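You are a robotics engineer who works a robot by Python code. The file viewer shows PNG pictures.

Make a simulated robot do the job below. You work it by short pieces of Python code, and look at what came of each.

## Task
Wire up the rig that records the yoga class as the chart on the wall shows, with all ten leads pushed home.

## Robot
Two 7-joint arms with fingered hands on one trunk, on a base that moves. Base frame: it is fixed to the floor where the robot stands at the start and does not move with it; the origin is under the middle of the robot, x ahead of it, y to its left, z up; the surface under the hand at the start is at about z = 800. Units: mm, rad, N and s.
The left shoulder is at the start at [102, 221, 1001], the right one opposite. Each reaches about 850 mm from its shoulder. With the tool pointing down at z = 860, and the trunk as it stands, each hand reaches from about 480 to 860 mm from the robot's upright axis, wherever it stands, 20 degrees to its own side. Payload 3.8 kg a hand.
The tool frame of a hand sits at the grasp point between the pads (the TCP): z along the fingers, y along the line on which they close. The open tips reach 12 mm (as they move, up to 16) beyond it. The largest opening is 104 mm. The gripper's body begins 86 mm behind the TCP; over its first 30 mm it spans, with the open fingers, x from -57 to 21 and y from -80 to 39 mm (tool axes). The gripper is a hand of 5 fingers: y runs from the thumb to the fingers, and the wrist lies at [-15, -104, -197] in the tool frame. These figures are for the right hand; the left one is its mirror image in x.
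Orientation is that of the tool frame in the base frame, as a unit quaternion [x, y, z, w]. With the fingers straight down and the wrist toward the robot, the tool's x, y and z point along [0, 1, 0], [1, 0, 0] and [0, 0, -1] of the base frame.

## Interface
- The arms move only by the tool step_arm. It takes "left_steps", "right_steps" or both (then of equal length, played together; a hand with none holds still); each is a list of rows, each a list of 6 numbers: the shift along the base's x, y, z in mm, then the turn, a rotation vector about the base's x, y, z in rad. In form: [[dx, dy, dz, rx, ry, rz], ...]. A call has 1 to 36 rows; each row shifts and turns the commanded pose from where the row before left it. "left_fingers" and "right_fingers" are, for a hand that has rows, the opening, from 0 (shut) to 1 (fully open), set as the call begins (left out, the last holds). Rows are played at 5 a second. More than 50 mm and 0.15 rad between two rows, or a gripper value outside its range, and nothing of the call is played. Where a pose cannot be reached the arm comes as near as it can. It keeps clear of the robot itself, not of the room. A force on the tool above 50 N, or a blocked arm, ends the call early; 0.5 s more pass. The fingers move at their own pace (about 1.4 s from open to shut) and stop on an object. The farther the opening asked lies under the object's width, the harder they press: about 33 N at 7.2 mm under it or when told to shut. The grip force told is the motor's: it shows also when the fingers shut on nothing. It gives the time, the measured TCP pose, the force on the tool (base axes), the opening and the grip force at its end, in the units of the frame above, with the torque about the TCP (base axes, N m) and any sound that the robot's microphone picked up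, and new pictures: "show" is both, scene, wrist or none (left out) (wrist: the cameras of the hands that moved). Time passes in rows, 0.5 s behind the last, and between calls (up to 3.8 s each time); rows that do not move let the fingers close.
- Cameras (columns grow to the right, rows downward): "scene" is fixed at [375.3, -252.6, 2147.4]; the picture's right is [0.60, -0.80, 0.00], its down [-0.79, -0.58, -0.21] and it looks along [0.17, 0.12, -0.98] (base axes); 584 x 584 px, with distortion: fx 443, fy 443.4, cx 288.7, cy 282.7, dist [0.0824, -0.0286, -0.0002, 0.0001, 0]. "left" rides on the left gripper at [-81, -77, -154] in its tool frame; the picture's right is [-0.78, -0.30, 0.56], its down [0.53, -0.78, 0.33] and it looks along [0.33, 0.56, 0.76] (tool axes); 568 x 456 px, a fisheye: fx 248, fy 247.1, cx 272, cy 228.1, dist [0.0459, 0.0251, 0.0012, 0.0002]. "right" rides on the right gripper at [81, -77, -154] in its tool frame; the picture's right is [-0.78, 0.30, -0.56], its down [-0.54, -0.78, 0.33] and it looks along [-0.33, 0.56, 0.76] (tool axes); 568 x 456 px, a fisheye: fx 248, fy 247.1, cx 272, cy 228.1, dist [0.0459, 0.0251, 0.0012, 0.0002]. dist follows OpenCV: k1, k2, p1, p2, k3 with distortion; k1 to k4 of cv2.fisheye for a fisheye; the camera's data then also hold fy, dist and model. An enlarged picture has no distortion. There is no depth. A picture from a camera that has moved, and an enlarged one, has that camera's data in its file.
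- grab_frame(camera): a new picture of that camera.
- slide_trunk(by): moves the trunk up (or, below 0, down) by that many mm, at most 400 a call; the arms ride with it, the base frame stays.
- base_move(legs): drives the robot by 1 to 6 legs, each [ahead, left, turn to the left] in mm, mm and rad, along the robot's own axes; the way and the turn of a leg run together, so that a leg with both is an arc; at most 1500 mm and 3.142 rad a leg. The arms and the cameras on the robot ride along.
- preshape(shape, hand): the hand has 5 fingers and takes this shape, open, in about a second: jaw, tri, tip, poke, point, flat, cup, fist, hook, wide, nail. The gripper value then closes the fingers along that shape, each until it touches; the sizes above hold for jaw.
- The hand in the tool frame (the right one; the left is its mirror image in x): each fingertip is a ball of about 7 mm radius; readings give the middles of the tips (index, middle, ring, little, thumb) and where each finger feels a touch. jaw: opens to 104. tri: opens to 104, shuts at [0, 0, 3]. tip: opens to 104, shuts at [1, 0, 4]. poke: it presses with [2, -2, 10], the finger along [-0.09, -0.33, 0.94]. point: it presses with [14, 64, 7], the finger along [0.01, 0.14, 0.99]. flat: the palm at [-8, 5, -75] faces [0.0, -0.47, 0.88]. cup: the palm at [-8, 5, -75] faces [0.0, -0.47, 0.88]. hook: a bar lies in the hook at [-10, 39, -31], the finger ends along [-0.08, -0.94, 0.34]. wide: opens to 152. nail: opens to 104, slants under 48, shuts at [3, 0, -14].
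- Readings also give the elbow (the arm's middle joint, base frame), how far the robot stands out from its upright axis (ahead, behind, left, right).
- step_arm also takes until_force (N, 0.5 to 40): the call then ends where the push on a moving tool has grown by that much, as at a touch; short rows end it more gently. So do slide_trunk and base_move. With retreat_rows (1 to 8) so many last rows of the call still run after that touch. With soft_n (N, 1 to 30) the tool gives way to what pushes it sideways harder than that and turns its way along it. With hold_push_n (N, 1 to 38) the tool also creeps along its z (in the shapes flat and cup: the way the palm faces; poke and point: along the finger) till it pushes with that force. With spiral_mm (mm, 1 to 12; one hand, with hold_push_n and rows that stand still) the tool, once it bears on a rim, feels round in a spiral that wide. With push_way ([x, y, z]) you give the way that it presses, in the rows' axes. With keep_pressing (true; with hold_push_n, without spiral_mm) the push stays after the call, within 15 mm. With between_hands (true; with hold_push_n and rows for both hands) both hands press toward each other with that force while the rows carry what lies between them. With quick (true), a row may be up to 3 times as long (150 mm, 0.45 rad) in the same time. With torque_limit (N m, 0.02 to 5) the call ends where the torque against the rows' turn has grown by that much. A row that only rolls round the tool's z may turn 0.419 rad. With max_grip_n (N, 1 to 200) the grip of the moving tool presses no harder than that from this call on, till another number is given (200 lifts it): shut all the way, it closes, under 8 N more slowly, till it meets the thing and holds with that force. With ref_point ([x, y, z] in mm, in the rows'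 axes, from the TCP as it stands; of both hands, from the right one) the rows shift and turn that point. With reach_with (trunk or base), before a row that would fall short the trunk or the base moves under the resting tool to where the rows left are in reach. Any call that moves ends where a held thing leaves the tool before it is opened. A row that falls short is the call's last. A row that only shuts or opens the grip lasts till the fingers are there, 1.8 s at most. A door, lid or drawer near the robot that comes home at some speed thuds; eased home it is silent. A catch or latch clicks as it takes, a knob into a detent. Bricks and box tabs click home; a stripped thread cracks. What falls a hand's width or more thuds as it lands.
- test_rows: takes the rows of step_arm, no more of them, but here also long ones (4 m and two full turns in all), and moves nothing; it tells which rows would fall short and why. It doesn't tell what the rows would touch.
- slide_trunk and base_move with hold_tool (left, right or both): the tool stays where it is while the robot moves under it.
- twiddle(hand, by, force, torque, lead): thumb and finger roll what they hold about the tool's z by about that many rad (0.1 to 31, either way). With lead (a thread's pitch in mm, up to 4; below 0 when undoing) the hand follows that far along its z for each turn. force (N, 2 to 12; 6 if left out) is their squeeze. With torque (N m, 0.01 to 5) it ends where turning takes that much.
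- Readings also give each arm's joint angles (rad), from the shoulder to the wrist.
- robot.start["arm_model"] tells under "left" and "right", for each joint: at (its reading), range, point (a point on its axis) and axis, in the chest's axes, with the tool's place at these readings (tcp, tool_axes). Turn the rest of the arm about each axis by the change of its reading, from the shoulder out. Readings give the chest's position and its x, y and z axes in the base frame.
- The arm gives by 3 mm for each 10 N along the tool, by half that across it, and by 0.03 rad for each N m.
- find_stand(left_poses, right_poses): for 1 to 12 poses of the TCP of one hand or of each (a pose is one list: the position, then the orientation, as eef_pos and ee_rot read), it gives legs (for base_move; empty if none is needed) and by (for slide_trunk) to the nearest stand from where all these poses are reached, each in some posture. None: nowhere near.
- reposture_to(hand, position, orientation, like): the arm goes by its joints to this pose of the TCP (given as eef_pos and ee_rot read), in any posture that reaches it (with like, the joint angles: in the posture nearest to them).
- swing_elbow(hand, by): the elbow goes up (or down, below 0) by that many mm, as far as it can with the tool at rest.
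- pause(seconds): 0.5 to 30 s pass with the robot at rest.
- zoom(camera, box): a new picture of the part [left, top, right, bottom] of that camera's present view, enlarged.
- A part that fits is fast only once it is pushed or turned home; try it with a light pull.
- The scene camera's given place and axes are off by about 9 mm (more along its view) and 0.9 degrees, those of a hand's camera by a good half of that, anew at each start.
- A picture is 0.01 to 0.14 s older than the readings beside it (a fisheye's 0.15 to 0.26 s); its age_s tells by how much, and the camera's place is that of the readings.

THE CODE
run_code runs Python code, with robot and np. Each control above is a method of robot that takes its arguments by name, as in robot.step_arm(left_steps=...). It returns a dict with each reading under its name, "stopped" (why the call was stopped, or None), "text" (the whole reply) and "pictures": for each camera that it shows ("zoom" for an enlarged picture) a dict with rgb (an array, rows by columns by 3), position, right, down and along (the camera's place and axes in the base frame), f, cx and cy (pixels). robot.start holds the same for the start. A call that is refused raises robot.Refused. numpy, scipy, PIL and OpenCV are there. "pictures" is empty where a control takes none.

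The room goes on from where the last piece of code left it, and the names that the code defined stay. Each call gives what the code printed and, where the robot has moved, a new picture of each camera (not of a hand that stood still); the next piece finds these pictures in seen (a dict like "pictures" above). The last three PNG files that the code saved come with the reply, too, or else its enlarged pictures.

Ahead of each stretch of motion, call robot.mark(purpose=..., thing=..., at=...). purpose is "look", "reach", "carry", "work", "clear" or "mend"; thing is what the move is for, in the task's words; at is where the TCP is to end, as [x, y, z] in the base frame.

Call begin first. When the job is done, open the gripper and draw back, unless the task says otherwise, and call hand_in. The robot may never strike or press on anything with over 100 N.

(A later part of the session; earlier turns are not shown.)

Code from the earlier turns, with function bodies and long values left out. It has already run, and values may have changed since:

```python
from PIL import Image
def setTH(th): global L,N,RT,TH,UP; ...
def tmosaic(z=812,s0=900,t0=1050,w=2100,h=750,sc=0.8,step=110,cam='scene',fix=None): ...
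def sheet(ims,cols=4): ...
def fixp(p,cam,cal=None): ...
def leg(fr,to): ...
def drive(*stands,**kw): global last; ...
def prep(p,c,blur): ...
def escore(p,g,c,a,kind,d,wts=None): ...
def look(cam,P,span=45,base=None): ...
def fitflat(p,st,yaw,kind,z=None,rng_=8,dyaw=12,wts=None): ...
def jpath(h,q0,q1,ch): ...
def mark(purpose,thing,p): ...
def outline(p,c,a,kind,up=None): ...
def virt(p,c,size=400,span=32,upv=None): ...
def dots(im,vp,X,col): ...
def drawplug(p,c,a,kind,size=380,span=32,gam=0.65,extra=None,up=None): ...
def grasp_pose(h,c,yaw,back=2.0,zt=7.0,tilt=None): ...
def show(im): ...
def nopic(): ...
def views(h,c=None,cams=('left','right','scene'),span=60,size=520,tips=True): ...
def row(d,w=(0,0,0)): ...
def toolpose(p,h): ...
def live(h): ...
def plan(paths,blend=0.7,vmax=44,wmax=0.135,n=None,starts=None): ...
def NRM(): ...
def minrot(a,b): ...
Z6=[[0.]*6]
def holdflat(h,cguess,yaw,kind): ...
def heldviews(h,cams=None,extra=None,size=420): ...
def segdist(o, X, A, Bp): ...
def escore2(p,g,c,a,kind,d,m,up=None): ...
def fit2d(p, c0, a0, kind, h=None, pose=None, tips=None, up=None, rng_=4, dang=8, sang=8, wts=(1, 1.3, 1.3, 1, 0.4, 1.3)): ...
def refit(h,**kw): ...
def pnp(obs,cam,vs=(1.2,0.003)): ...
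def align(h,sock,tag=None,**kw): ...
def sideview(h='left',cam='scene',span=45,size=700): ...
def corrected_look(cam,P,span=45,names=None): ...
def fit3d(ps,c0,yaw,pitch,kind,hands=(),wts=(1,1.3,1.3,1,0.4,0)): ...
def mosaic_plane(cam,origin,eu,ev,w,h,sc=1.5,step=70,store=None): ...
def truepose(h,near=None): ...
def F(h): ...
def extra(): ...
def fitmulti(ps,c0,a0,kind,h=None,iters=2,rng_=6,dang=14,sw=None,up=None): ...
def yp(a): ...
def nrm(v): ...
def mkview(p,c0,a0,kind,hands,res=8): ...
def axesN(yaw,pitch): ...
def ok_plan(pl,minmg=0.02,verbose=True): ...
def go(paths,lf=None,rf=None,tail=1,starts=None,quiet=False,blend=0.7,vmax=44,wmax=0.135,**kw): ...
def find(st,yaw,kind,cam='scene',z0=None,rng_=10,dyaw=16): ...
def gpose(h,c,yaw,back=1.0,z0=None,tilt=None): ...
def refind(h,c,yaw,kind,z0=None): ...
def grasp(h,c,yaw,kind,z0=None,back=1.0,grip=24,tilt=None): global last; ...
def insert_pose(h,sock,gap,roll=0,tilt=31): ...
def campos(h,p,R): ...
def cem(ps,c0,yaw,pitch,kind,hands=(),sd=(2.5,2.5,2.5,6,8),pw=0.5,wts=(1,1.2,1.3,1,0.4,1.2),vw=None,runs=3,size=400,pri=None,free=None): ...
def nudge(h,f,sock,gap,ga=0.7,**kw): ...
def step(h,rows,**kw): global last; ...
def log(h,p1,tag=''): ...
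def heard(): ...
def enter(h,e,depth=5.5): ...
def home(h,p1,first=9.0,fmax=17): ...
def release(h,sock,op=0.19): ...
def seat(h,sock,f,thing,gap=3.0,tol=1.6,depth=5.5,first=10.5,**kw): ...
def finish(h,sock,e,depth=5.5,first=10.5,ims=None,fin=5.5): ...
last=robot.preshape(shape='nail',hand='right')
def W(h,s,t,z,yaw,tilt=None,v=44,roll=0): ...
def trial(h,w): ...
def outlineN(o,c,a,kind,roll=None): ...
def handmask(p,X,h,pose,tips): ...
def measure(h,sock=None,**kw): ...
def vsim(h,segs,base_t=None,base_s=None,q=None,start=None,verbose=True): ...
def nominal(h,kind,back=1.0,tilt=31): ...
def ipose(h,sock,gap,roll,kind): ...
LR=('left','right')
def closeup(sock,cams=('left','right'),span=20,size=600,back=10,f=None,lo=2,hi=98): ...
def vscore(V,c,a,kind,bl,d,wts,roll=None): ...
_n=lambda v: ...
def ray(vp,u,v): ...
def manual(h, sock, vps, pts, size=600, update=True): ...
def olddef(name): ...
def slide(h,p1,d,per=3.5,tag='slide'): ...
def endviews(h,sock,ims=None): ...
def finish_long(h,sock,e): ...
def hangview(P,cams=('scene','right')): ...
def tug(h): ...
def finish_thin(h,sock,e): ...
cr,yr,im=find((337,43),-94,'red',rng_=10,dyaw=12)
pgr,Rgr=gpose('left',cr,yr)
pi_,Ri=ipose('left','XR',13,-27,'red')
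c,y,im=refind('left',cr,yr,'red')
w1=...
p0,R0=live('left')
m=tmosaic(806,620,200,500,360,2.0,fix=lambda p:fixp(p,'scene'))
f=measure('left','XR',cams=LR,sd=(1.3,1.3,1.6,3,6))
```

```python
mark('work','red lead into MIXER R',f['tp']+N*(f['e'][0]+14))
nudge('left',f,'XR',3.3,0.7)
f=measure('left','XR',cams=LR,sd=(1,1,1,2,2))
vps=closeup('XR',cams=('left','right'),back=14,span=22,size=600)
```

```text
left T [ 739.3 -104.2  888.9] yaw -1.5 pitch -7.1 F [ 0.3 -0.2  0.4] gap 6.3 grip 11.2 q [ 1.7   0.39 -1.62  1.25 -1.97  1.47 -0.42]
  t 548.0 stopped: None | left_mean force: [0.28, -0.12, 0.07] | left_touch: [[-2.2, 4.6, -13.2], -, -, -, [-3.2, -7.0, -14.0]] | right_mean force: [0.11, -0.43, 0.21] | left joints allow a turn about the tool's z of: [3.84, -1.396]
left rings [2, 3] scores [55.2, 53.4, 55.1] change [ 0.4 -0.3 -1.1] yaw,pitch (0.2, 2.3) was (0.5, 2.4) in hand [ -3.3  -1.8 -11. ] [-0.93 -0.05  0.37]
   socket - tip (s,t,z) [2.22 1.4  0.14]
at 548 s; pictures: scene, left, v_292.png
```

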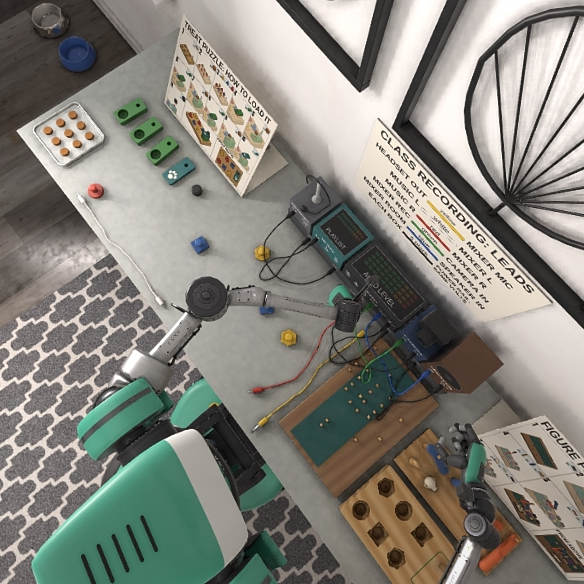

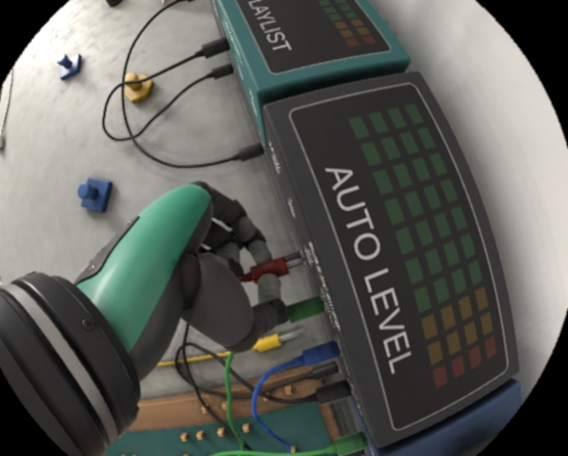

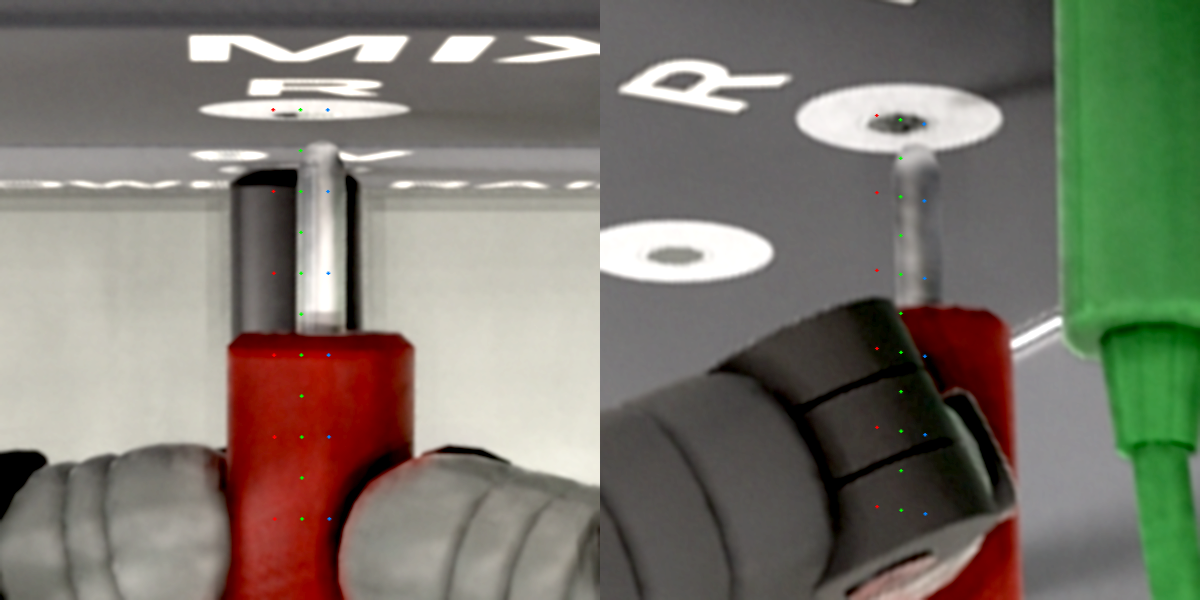

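```python
ok,p1=finish_thin('left','XR',np.array([2.3,1.0,0.7]))
cw,yw,im=find((290,275),-90,'white',rng_=10,dyaw=12)
```

```text
enter 7.8 [6.1 1.7 3.2] F [-2.3  0.  -0.5] gap 6.7 grip 14.4 [ -2.5   9.1 -14.1  -2.3 -11.9 -16.3] []
slide 6.0 [10.9  3.1  2.2] F [-5.2 -0.   0.3] gap 6.7 grip 24.2 [ -3.9   9.3 -13.8  -2.3 -11.9 -16.3] []
push [18.9  4.5  2.8] F [-9.4  0.4  0.6] gap 6.3 grip 24.1 [ -2.7  10.1 -13.   -0.6 -12.2 -16.5] ['heard: snap']
tug [-5.1 -0.9 -0.7] F [ 3.2 -1.3  0.6] gap 6.0 grip 23.7 [ -3.9   9.1 -12.2  -2.7 -12.5 -14.5] []
SEATED [[-2.7, 5.1, -10.5], None, None, None, [-3.9, -8.1, -11.8]]
scene white [290.8 273.7 806.6] -89.5 score 42.4
at 553 s; pictures: scene, left, v_293.png
```

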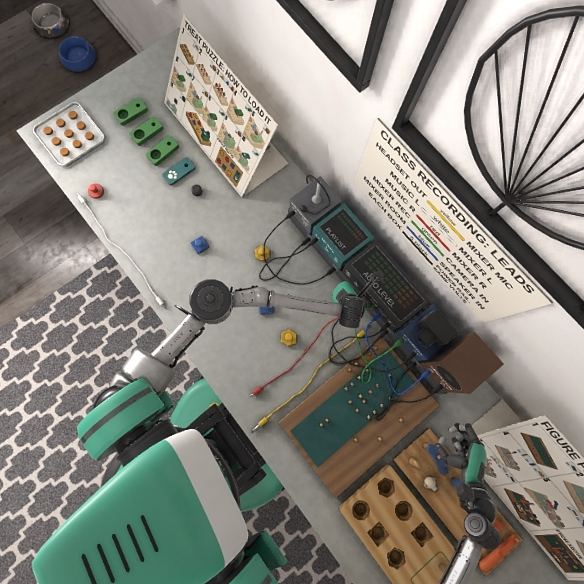

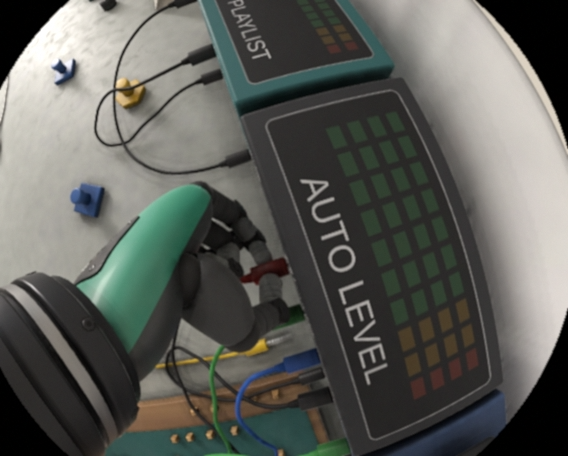

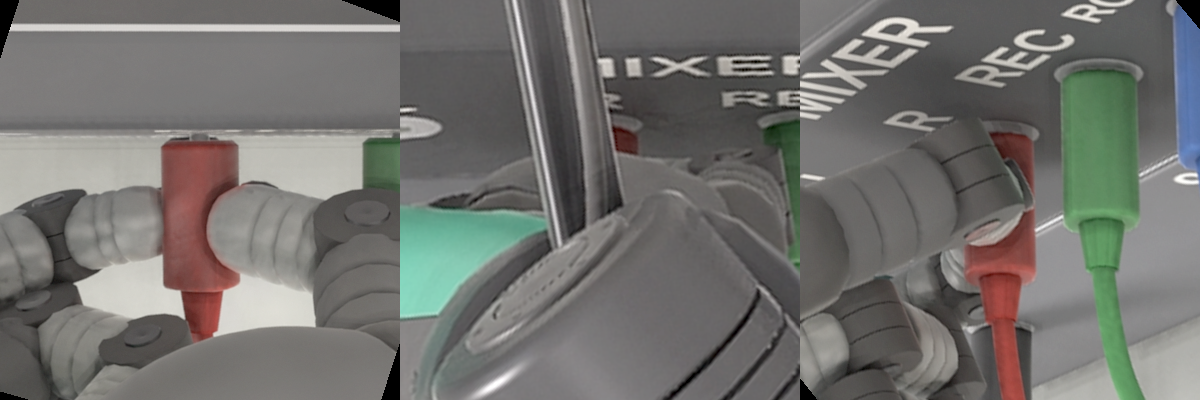

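```python
side=W('left',540,20,950,-86,37)
mark('clear','red lead at MIXER R',side[0])
ret=release('left','XR',0.17)
go({'left':ret+[W('left',640,-50,985,-35,35,roll=-10),side]},tail=0)
pgw,Rgw=gpose('left',cw,yw)
mark('reach','white lead, right plug',pgw)
drive((-130,42))
go({'left':[(pgw+UP*55,Rgw,40),(pgw+UP*18,Rgw,20)]},lf=0.23,tail=2)
c,y,im=refind('left',cw,yw,'white'); show(im)
w1=[W('left',295,283,890,-84,43,30),W('left',330,345,1095,-76,76),W('left',372,290,1205,-70,88),W('left',420,-90,1205,-50,88,36),W('left',490,-20,1170,-35,74,30),W('left',545,25,1080,-20,55,30)]
trial('left',[(pgw,Rgw)]+w1)
```

```text
released [ 0.3 -0.2  0.8] 17.8 []
left sim err 0.0 margin,row,joint (0.21, 15, 4) q [ 1.34  1.62 -1.27  2.27 -1.7   0.61 -2.14] elbow [ 151.  321. 1126.]
left T [541.   18.  951.5] yaw -86.1 pitch 5.8 F [ 0.2  0.5 -0.6] gap 17.4 grip 0.2 q [ 1.77  1.6  -1.71  2.27 -1.72  0.61 -2.14]
  t 558.5 stopped: None | left joints allow a turn about the tool's z of: [0.175, -5.585]
base [-127.1   44.7] 0.2
left T [335.3 256.9 951.1] yaw -85.9 pitch 5.8 F [0.6 0.3 1.4] gap 17.4 grip 0.0 q [ 1.77  1.6  -1.71  2.27 -1.72  0.62 -2.14]
right T [ 470.4 -244.6  976. ] yaw 92.3 pitch 11.1 F [ 0.5  0.  -1.1] gap 16.3 grip 0.1 q [ 1.88  1.25 -1.8   1.51 -0.87  0.72 -3.  ]
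  t 561.1 stopped: None | 
left sim err 0.0 margin,row,joint (0.21, 3, 4) q [ 0.95  1.59 -1.33  2.24 -2.21  0.35 -1.99] elbow [ -53.  558. 1116.]
left T [290.3 269.7 818.6] yaw -89.6 pitch 0.3 F [ 0.3 -0.  -0.1] gap 23.1 grip 0.1 q [ 1.51  1.6  -1.87  2.25 -2.17  0.36 -2.03]
  t 563.2 stopped: None | left_mean force: [0.07, -0.17, 0.6] | right_mean force: [-0.06, 0.11, -0.31] | left joints allow a turn about the tool's z of: [0.0, -5.76]
left sees [291.9 273.3 806.6] (-89.2, 0.1) moved [ 1.1 -0.4  0. ] [35.6, 27.5] roll -19
left sim err 35.3 margin,row,joint (0.0, 20, 5) q [ 2.1   0.13 -1.87  1.42 -2.27  1.5  -0.24] elbow [ 203.  277. 1223.]
    33 every row is in reach | left fingertips at the last pose, as now bent (base frame): [[537.0, -93.0, 1089.0], [496.0, -92.0, 1099.0],
at 563 s; pictures: scene, right, left, v_294.png
```

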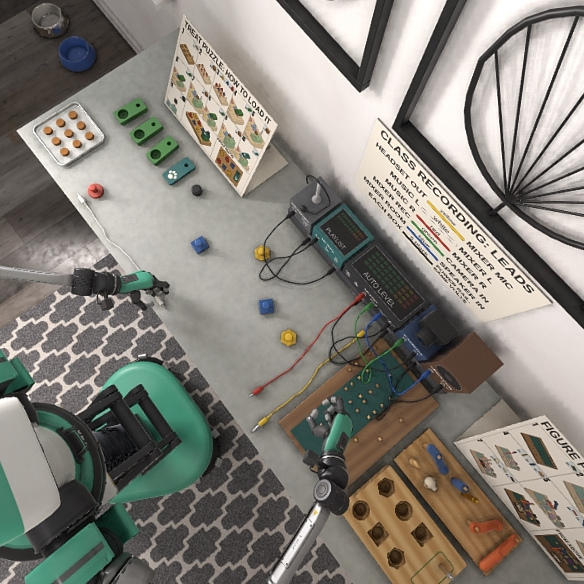

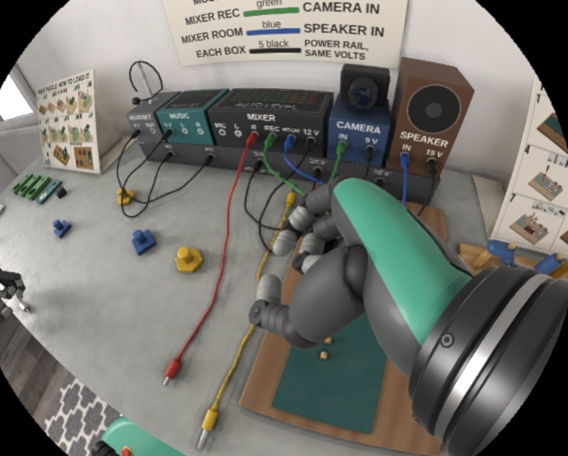

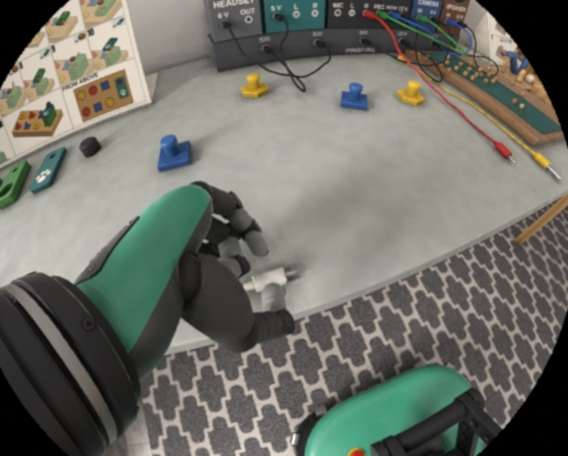

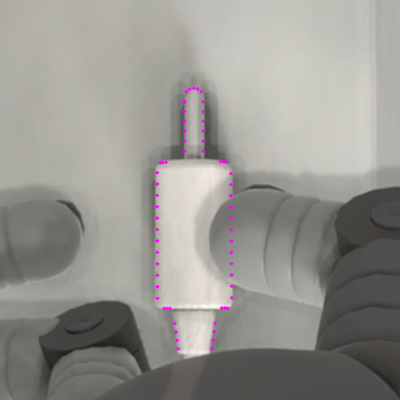

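```python
grasp('left',c,y,'white')
p0,R0=live('left')
pi_,Ri=ipose('left','ML',13,12,'white')
mark('carry','white lead to MUSIC L',pi_)
w1=[W('left',295,283,890,-84,43,30),W('left',330,345,1095,-76,76),W('left',375,290,1205,-66,88),W('left',430,-85,1205,-42,88,36)]
go({'left':[(p0+UP*16,R0,9)]+w1},tail=1,blend=0.9)
m=tmosaic(806,620,250,500,360,2.0,fix=lambda p:fixp(p,'scene')); show(m)
```

```text
touch [ 0.2  0.8 -0.3] [0.  0.2 1.9] [[2.2, 22.1, -7.5], [12.0, 0.9, -24.2], None, None, [2.1, -22.0, -7.3]] []
shut [ 0.5  0.5 -0.3] [0.1 0.  3.4] gap 9.4 grip 17.1 [ -3.6   9.6 -13.6  -3.1 -14.6 -15.4] [[0.3, 10.0, -10.4], None, None, None, [-1.6, -9.8, -12.9]] []
left sim err 24.5 margin,row,joint (0.0, 21, 5) q [ 2.18  0.2  -1.71  1.87 -2.73  1.51  0.14] elbow [ 197.  296. 1237.]
left T [ 429.6  -82.2 1204.3] yaw -42.1 pitch 56.7 F [ 0.2 -0.1  0.3] gap 7.0 grip 10.7 q [ 2.16  0.21 -1.7   1.88 -2.74  1.52  0.13]
  t 572.8 stopped: None | left_touch: [[-3.8, 5.0, -12.5], -, -, -, [-2.9, -6.5, -14.9]] | left joints allow a turn about the tool's z of: [0.873, -4.538]
at 573 s; pictures: scene, left, v_295.png
```

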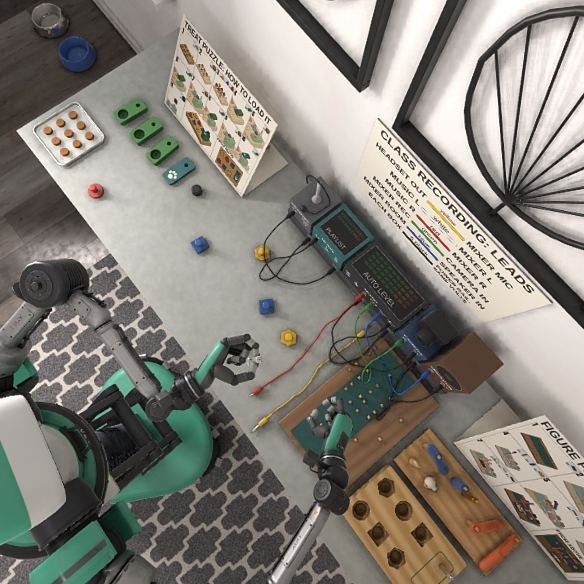

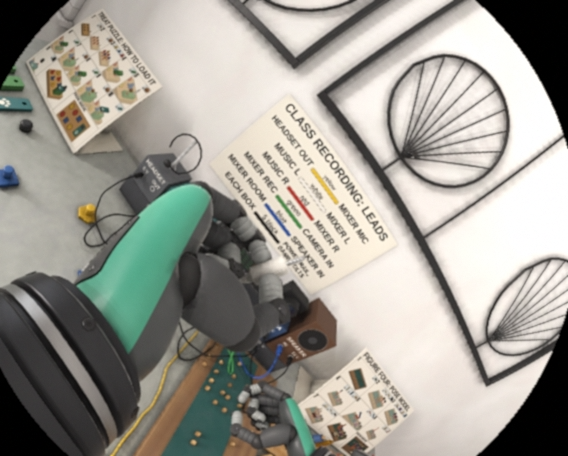

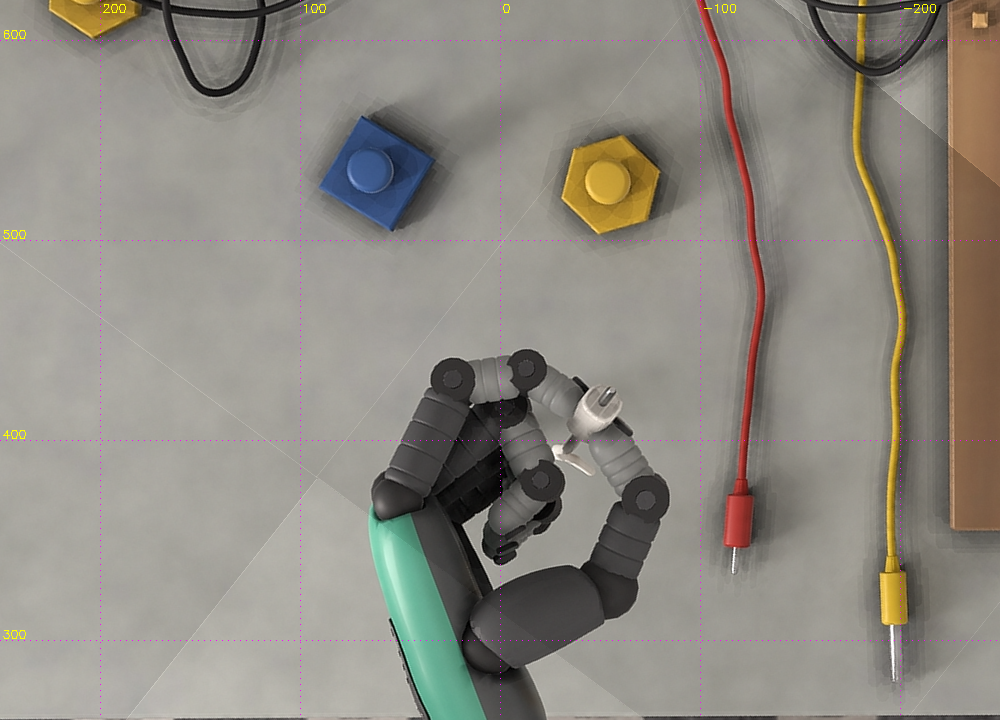

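```python
go({'left':[W('left',495,-20,1170,-32,74,30),W('left',550,25,1085,-20,55,30)]},tail=0)
drive((72,-150),hold_tool='left')
go({'left':[W('left',620,50,990,-8,40,36,roll=6),(pi_-N*35+UP*25,Ri,36),(pi_-UP*1,Ri,14)],'right':[W('right',660,-370,975,90,42,6)]},tail=2)
f=measure('left','ML',sd=(1.3,1.3,1.6,3,6))
show(sheet(f['ims'],3))
```

```text
left sim err 0.0 margin,row,joint (0.15, 0, 5) q [ 2.13  0.13 -1.87  1.4  -2.24  1.5  -0.26] elbow [ 204.  276. 1222.]
left T [ 550.1   21.7 1083.1] yaw -19.9 pitch 24.3 F [ 0.1  0.1 -0.5] gap 7.0 grip 10.9 q [ 2.05  0.14 -1.77  1.39 -2.35  1.55 -0.3 ]
  t 575.6 stopped: None | left_touch: [[-2.5, 5.0, -13.3], -, -, -, [-2.6, -8.2, -15.0]] | left joints allow a turn about the tool's z of: [1.222, -4.363]
base [  69.5 -148.8] 0.14
left T [ 554.2   23.5 1083.9] yaw -19.9 pitch 23.9 F [ 0.8  1.  -0.3] gap 7.2 grip 10.7 q [ 2.23  1.02 -1.78  2.51 -2.32  1.77 -0.2 ]
right T [ 671.  -438.9  980.1] yaw 92.3 pitch 11.1 F [-0.8 -0.  -0.2] gap 16.3 grip 0.0 q [ 1.91  1.26 -1.8   1.52 -0.89  0.74 -2.97]
  t 581.8 stopped: None | left_touch: [[-2.8, 5.1, -12.6], -, -, -, [-3.2, -7.9, -15.1]]
left sim err 0.0 margin,row,joint (0.0, 0, 4) q [ 1.92  0.38 -2.1   1.38 -2.17  1.65 -0.39] elbow [ 410.  157. 1151.]
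right sim err 0.0 margin,row,joint (0.07, 0, 7) q [ 1.23  1.21 -0.99  1.74 -1.44  0.8  -2.52] elbow [ 252. -635. 1071.]
left T [729.6  75.  892.3] yaw 0.6 pitch -1.8 F [-0.3  0.1 -0.6] gap 6.5 grip 11.2 q [ 1.84  0.42 -1.98  1.37 -2.27  1.71 -0.43]
right T [ 659.3 -367.7  978.4] yaw 90.2 pitch 11.2 F [-0.7  0.1  0.8] gap 16.3 grip 0.0 q [ 1.95  1.24 -1.84  1.73 -1.15  0.59 -2.62]
  t 585.2 stopped: None | left_mean force: [-0.23, -0.41, -0.14] | left_touch: [[-2.8, 4.3, -12.6], -, -, -, [-2.1, -7.1, -15.4]] | right_mean force: [0.1, -0.17, -0.38] | left joints allow a turn about the tool's z of: [1.396, -4.014] | right joints allow a turn about the tool's z of: [2.443, -0.175]
left rings [4, None, 5] scores [61.2, 54.5, 60.0] change [-0.  -0.9  1. ] yaw,pitch (-3.6, 4.7) was (0.2, 0.1) in hand [ -3.6  -2.2 -12.3] [-0.91 -0.05  0.4 ]
   socket - tip (s,t,z) [12.45  1.35 -4.1 ]
at 585 s; pictures: scene, right, left, v_299.png
```

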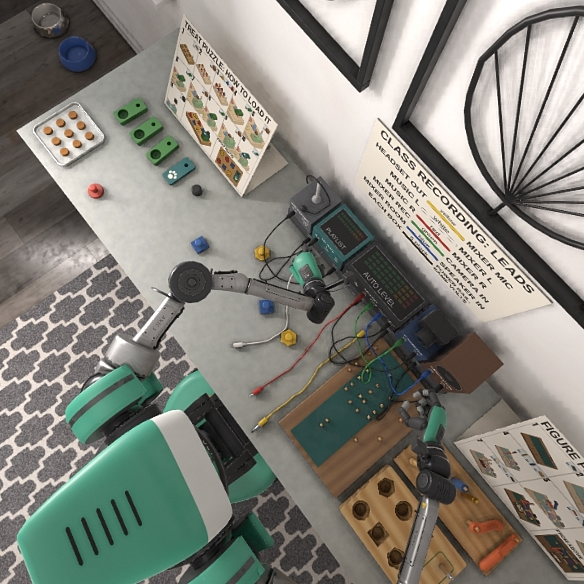

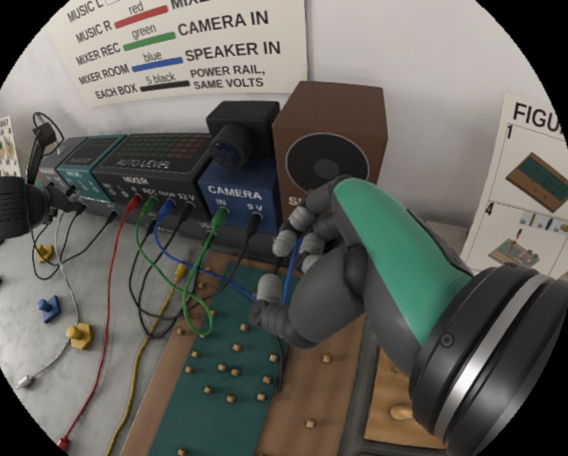

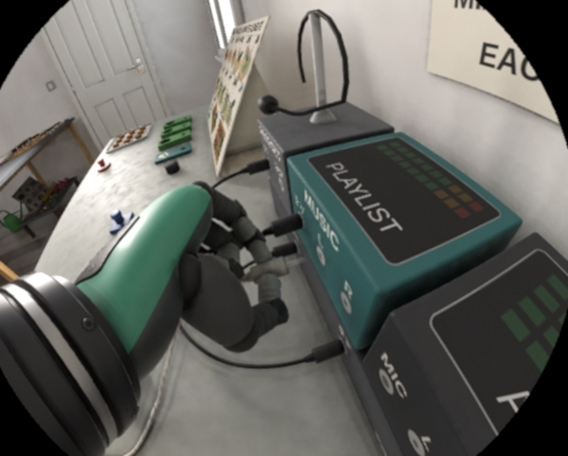

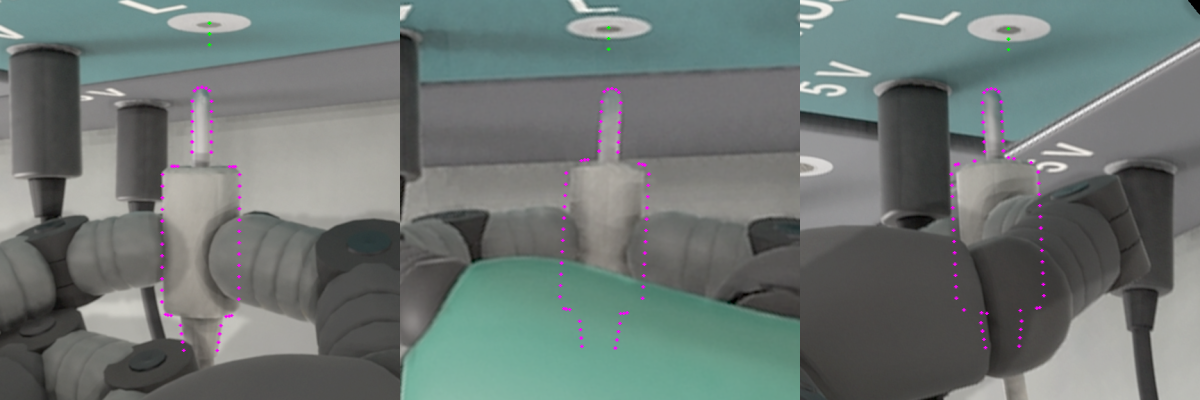

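```python
mark('work','white lead into MUSIC L',f['tp']+N*(f['e'][0]+14))
nudge('left',f,'ML',3.3,0.7)
f=measure('left','ML',sd=(1,1,1,2,2))
vps=closeup('ML',cams=('left','scene','right'),back=10,span=18,size=480); print(last['left_touch'])
```

```text
left T [736.1  75.3 889.6] yaw 3.1 pitch -5.3 F [0.5 0.3 0.1] gap 6.5 grip 10.9 q [ 1.82  0.36 -1.96  1.24 -2.22  1.72 -0.51]
  t 586.5 stopped: None | left_mean force: [0.5, -0.1, -0.54] | left_touch: [[-3.3, 5.0, -13.4], -, -, -, [-2.0, -7.1, -15.2]] | right_mean force: [0.35, 0.61, -0.38] | left joints allow a turn about the tool's z of: [2.269, -4.014]
left rings [0, None, 4] scores [51.0, 50.1, 48.2] change [ 1.3  0.7 -2.2] yaw,pitch (-0.5, 1.1) was (-1.1, 1.3) in hand [ -3.2  -1.3 -10.4] [-0.91 -0.04  0.41]
   socket - tip (s,t,z) [ 4.51 -0.01  0.14]
[[-3.3, 5.0, -13.4], None, None, None, [-2.0, -7.1, -15.2]]
at 587 s; pictures: scene, left, v_305.png
```

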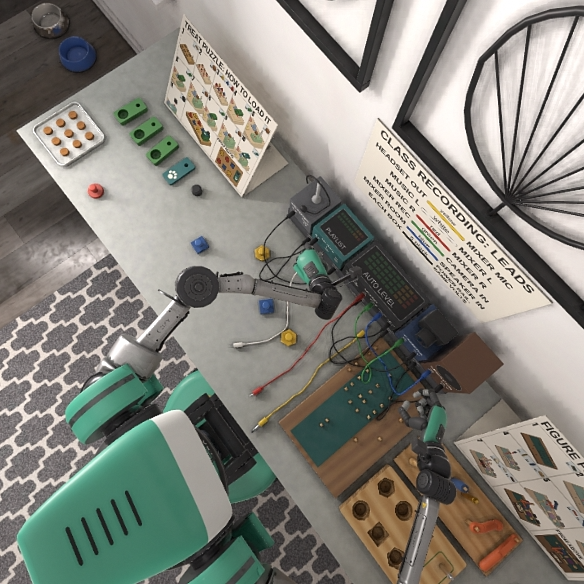

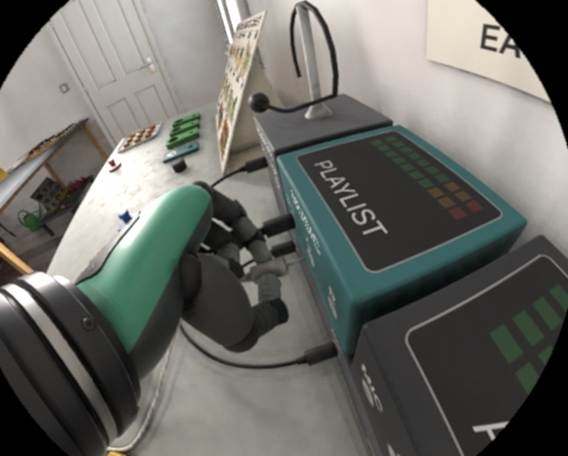

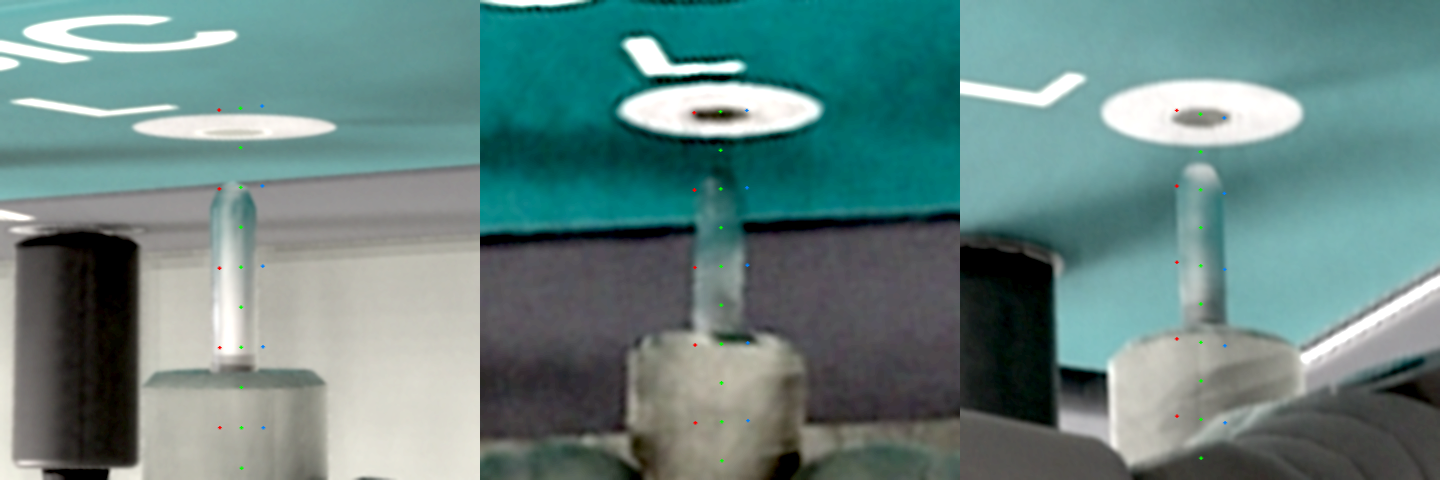

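```python
ok,p1=finish_thin('left','ML',np.array([4.2,-0.3,0.0]))
cw,yw,im=find((400,25),115,'white',rng_=25,dyaw=30); Image.fromarray(im).save('m3.png')
```

```text
enter 9.7 [10.7 -0.6  0.1] F [-3.5  0.7 -0.1] gap 6.6 grip 24.2 [ -3.2  10.  -13.9  -2.9 -11.9 -16.1] []
slide 6.0 [15.  -0.8  0.2] F [-7.4  0.5 -0.7] gap 6.6 grip 23.8 [ -3.   10.2 -14.4  -1.5 -12.5 -15.8] []
push [20.5 -2.2  1.5] F [-10.8   0.8  -1.2] gap 6.7 grip 24.1 [ -3.   10.2 -14.4  -1.5 -12.5 -15.8] ['heard: snap']
tug [-3.4  1.1 -1. ] F [ 4.2 -0.4  0.3] gap 6.1 grip 24.3 [ -4.4   8.8 -14.4  -4.3 -11.9 -15.7] []
SEATED [[-4.4, 4.8, -10.9], None, None, None, [-5.2, -6.6, -12.5]]
scene white [393.3  20.7 806.6] 153.9 score 43.4
at 592 s; pictures: scene, left, v_306.png, m3.png
```

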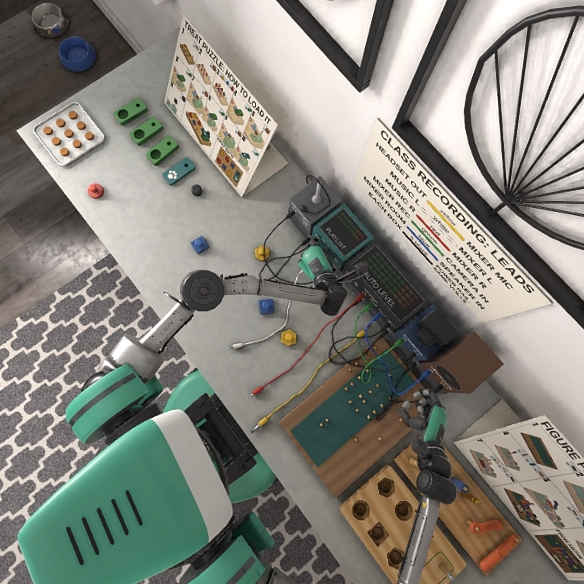

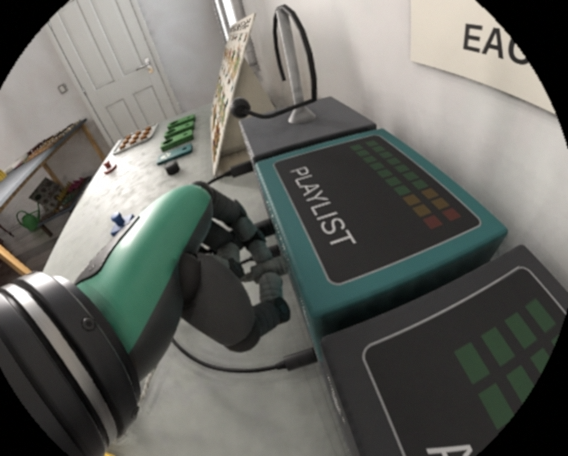

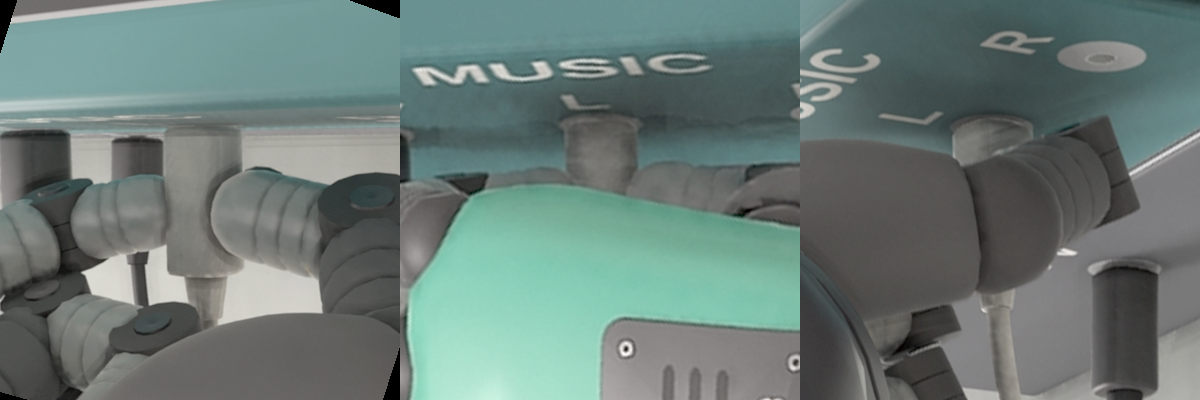

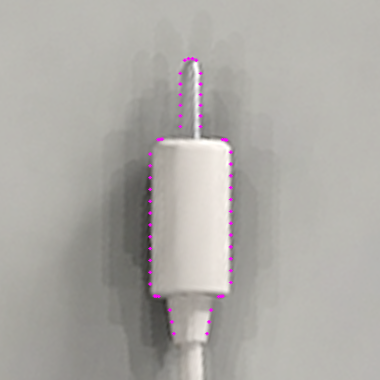

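```python
pgw,Rgw=gpose('left',cw,yw)
p0,R0=live('left'); mark('clear','white lead at MUSIC L',p0+UP*42-N*30)
ret=release('left','ML',0.16)
mark('reach','white lead, free plug',pgw)
go({'left':ret+[W('left',630,55,965,25,31,roll=5),W('left',520,35,950,90),W('left',425,22,900,140),(pgw+UP*18,Rgw,25)],'right':[W('right',672,-445,968,92,42,5)]},lf=None,tail=0)
step('left',Z6*2,left_fingers=0.23)
c,y,im=refind('left',cw,yw,'white'); show(im)
pi_,Ri=ipose('left','XL',13,-27,'white')
w=[(pgw+UP*70+N*8,Rgw,30),W('left',450,15,990,115,36),W('left',545,0,1055,55,40),W('left',630,-45,1010,12,36,roll=-15),(pi_-N*35+UP*30,Ri,36),(pi_,Ri,14)]
trial('left',w)
```

```text
released [-0.  -0.4  0.1] 17.3 []
left sim err 3.4 margin,row,joint (0.0, 10, 6) q [ 1.56  0.94 -1.77  1.79 -0.95  1.48  2.02] elbow [ 321.  289. 1077.]
right sim err 0.0 margin,row,joint (0.16, 27, 7) q [ 1.08  1.17 -0.75  1.5  -1.29  0.96 -2.84] elbow [ 249. -632. 1052.]
left T [390.6  22.4 813. ] yaw 153.8 pitch 0.1 F [-0.5 -0.3  0.2] gap 17.2 grip 0.1 q [ 1.89  0.84 -2.19  1.78 -0.74  1.32  1.88]
right T [ 671.4 -446.   966.1] yaw 91.9 pitch 10.9 F [-0.3  1.  -0.9] gap 16.3 grip 0.0 q [ 1.88  1.26 -1.8   1.5  -0.87  0.72 -3.01]
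  t 598.7 stopped: None | left joints allow a turn about the tool's z of: [5.061, -0.873] | right joints allow a turn about the tool's z of: [2.269, 0.0]
left sees [394.9  21.  806.6] (153.4, -0.2) moved [ 1.6  0.4 -0. ] [41.4, 41.5] roll -15
left sim err 19.3 margin,row,joint (0.0, 8, 6) q [ 1.84  0.41 -1.81  1.37 -1.91  1.36 -0.26] elbow [ 408.  160. 1137.]
    30 every row is in reach | left fingertips at the last pose, as now bent (base frame): [[690.0, -227.0, 892.0], [663.0, -230.0, 924.0],
at 600 s; pictures: scene, right, left, v_307.png
```

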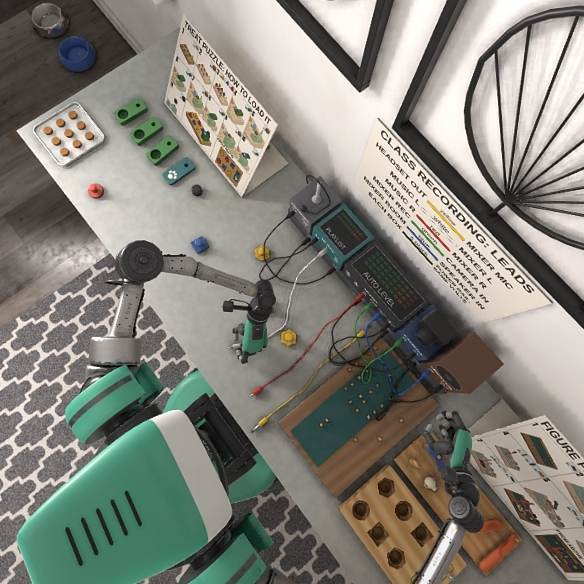

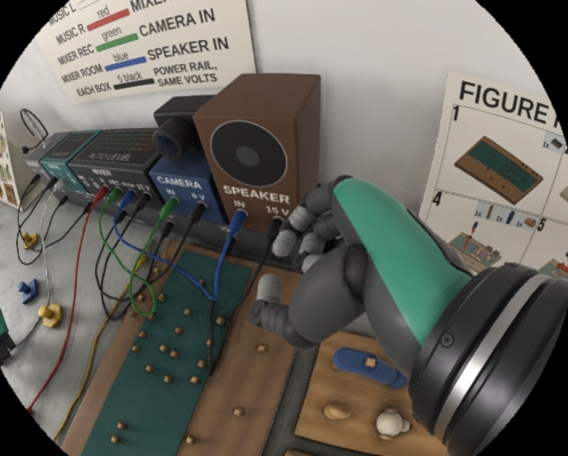

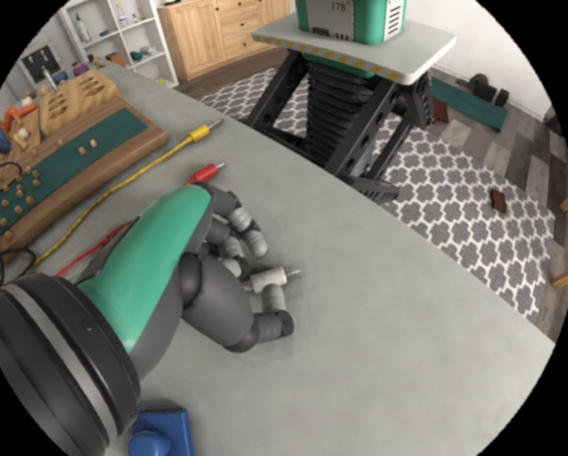

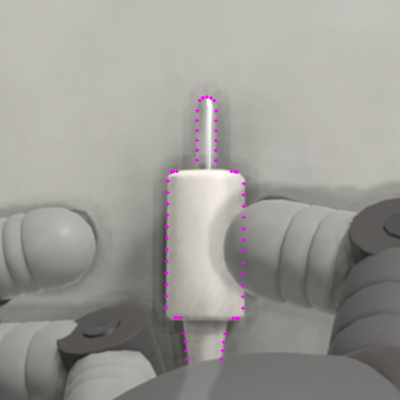

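```python
grasp('left',c,y,'white')
pi_,Ri=insert_pose('left','XL',13,-27)
p0,R0=live('left')
w=[(p0+UP*16+N*2,R0,9),(p0+UP*70+N*12,R0,30),W('left',450,15,990,115,36,roll=-10),W('left',545,0,1055,55,40,roll=-15),W('left',630,-45,1010,12,36,roll=-20),(pi_-N*35+UP*30,Ri,36),(pi_,Ri,14)]
mark('carry','white lead to MIXER L',pi_)
go({'left':w},tail=2)
f=measure('left','XL',cams=LR,sd=(1.3,1.3,1.6,3,6))
show(sheet(f['ims'],2))
```

```text
touch [ 1.4  0.3 -0.5] [0.2 0.1 0.8] [[3.0, 23.1, -8.6], [11.7, 1.8, -23.7], None, None, [2.0, -22.2, -8.3]] []
touch [ 1.6  0.5 -0.1] [ 0.8 -0.8  4.1] [[2.8, 21.0, -7.6], [12.0, 1.6, -23.7], None, None, [1.9, -21.9, -7.0]] []
shut [ 1.4  0.4 -0.3] [-0.1 -0.6  3.3] gap 9.7 grip 20.9 [ -4.1  10.9 -13.   -3.2 -13.9 -15.2] [[-0.9, 8.9, -10.7], [9.9, 11.0, -25.4], None, None, [-1.6, -9.8, -11.9]] []
left sim err 3.5 margin,row,joint (0.0, 11, 6) q [ 1.83  0.41 -1.81  1.37 -1.92  1.36 -0.26] elbow [ 408.  160. 1136.]
left T [730.4 -65.  888.1] yaw -0.9 pitch -1.7 F [-0.6  0.  -0.5] gap 6.1 grip 10.2 q [ 2.05  0.32 -2.13  1.38 -1.68  1.17 -0.21]
  t 610.3 stopped: None | left_mean force: [-0.1, 0.18, -0.39] | left_touch: [[-4.0, 4.7, -13.1], -, -, -, [-2.8, -7.9, -14.5]] | right_mean force: [-0.02, 0.05, -0.13] | left joints allow a turn about the tool's z of: [1.222, -6.283]
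left rings [3, 3] scores [43.7, 42.8, 43.4] change [ 1.  -0.8  1.6] yaw,pitch (1.5, 2.8) was (0.0, 0.1) in hand [ -4.4  -2.9 -11.8] [-0.9   0.    0.44]
   socket - tip (s,t,z) [10.96 -0.77  0.48]
at 610 s; pictures: scene, left, v_311.png
```

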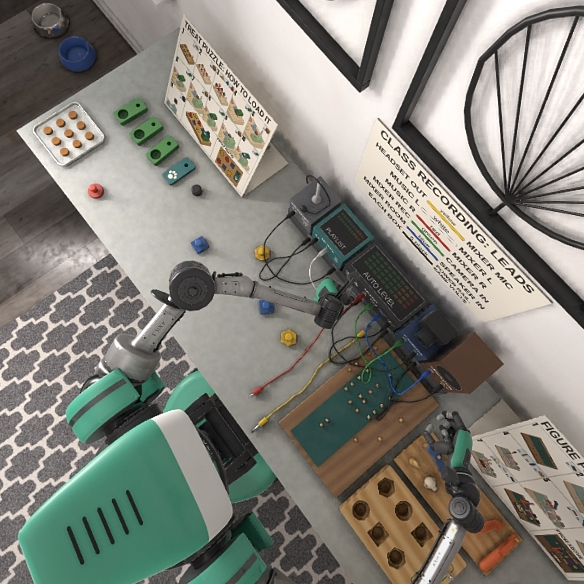

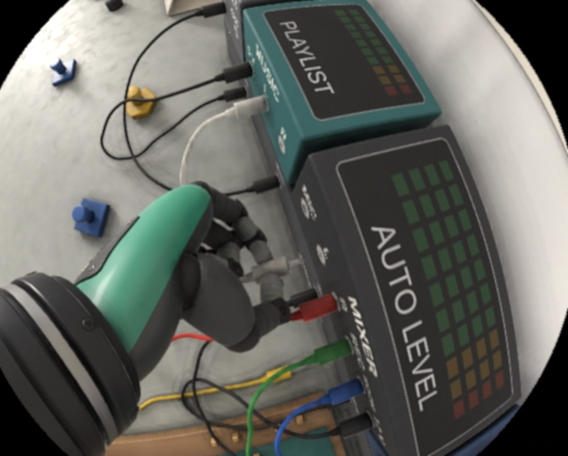

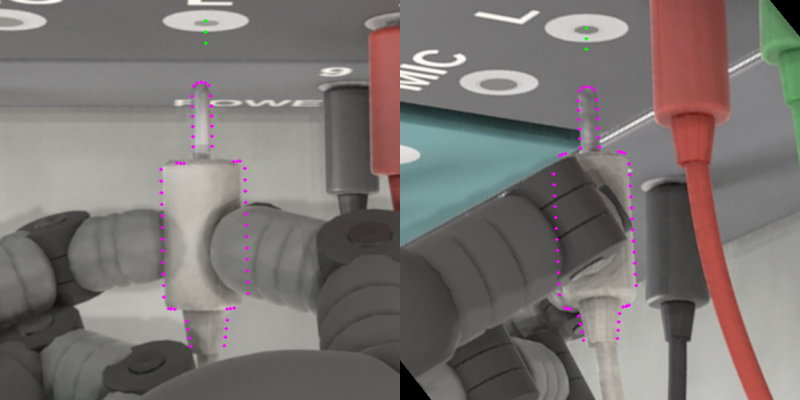

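```python
mark('work','white lead into MIXER L',f['tp']+N*(f['e'][0]+14))
nudge('left',f,'XL',3.0,0.5)
f=measure('left','XL',cams=LR,sd=(1,1,1,2,2))
vps=closeup('XL',cams=('left','right'),back=10,span=18,size=600); print(last['left_touch'])
```

```text
left T [738.4 -65.8 888.1] yaw -1.5 pitch -3.1 F [-0.  -1.1  0.5] gap 6.1 grip 11.3 q [ 2.03  0.31 -2.11  1.31 -1.65  1.18 -0.28]
  t 612.0 stopped: None | left_mean force: [0.04, 0.01, -0.18] | left_touch: [[-4.2, 4.5, -13.0], -, -, -, [-3.3, -7.6, -14.1]] | right_mean force: [-0.02, -0.05, -0.08] | left joints allow a turn about the tool's z of: [1.222, -6.283]
left rings [3, 3] scores [48.3, 48.3, 49.1] change [ 0.  -0.2 -0.4] yaw,pitch (1.9, 0.9) was (1.0, 1.5) in hand [ -4.2  -2.8 -11.4] [-0.9   0.02  0.44]
   socket - tip (s,t,z) [ 2.9  -0.05 -0.08]
[[-4.2, 4.5, -13.0], None, None, None, [-3.3, -7.6, -14.1]]
at 612 s; pictures: scene, left, v_317.png
```

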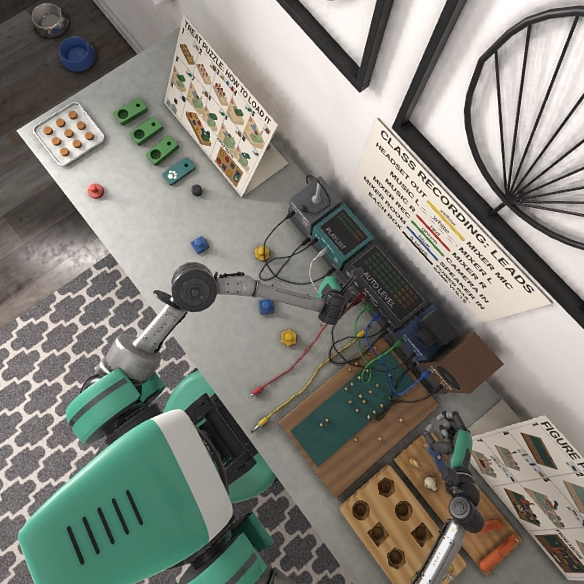

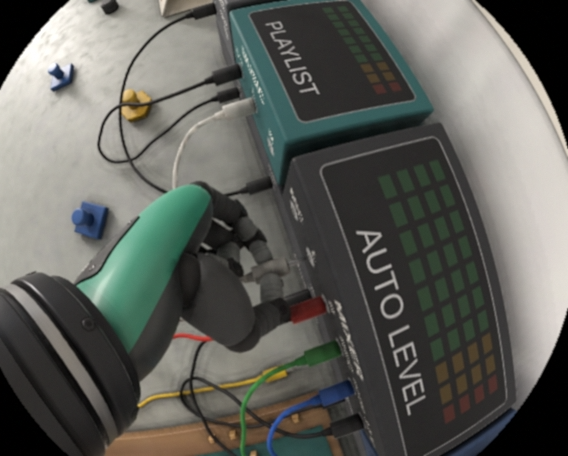

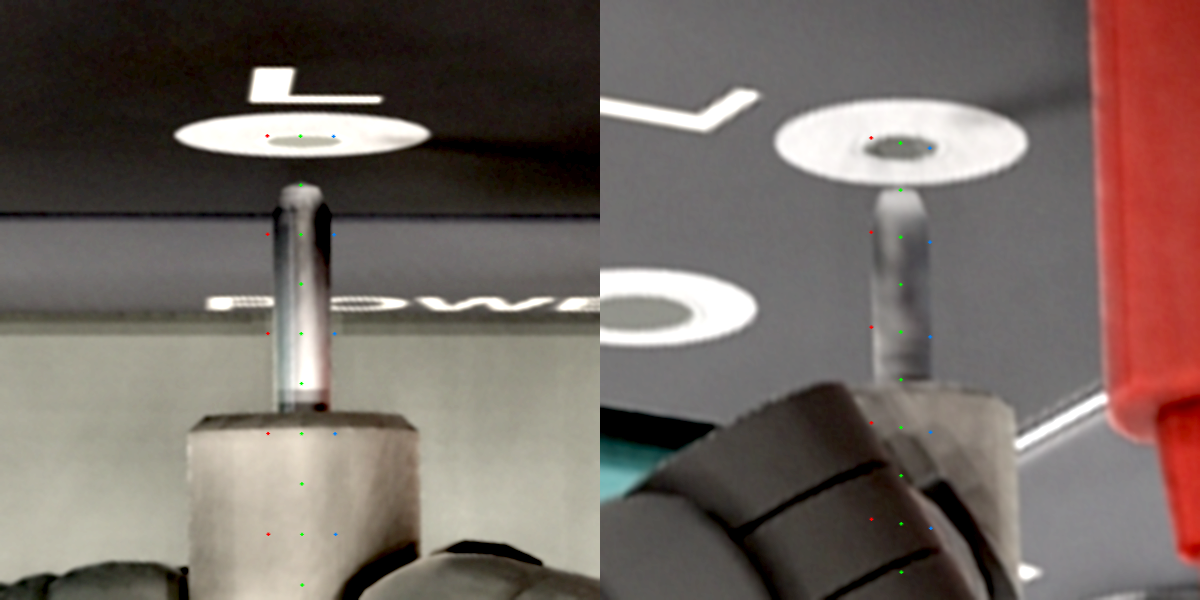

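```python
ok,p1=finish_thin('left','XL',np.array([2.9,-0.2,0.0]))
cr,yr,im=find((360,-119),178,'red',rng_=15,dyaw=16)
```

```text
enter 8.4 [7.4 0.2 1.4] F [-1.9  1.5 -0.6] gap 6.1 grip 18.3 [ -3.4  10.1 -12.9  -3.3 -11.5 -15.7] []
slide 6.0 [11.8  0.8  1.9] F [-2.2  0.6  0.4] gap 6.8 grip 11.6 [ -3.1   9.9 -12.9  -2.4 -13.5 -16. ] []
push [16.7  1.3  2.2] F [-11.3   1.    0.8] gap 7.1 grip 24.2 [ -2.4   9.8 -14.4  -0.9 -11.8 -15.9] []
push [19.6 -0.2  3.1] F [-9.9  0.6  0.8] gap 7.1 grip 23.9 [ -2.4   9.8 -14.4  -0.9 -11.8 -15.9] ['heard: snap']
tug [-1.9  1.4 -1. ] F [ 3.1 -0.9  0.8] gap 5.9 grip 23.7 [ -2.6   9.3 -13.4  -3.7 -14.  -14.4] []
SEATED [[-2.9, 3.9, -10.3], None, None, None, [-4.0, -8.2, -11.7]]
scene red [ 360.  -119.2  806.6] 175.8 score 32.7
at 619 s; pictures: scene, left, v_318.png
```

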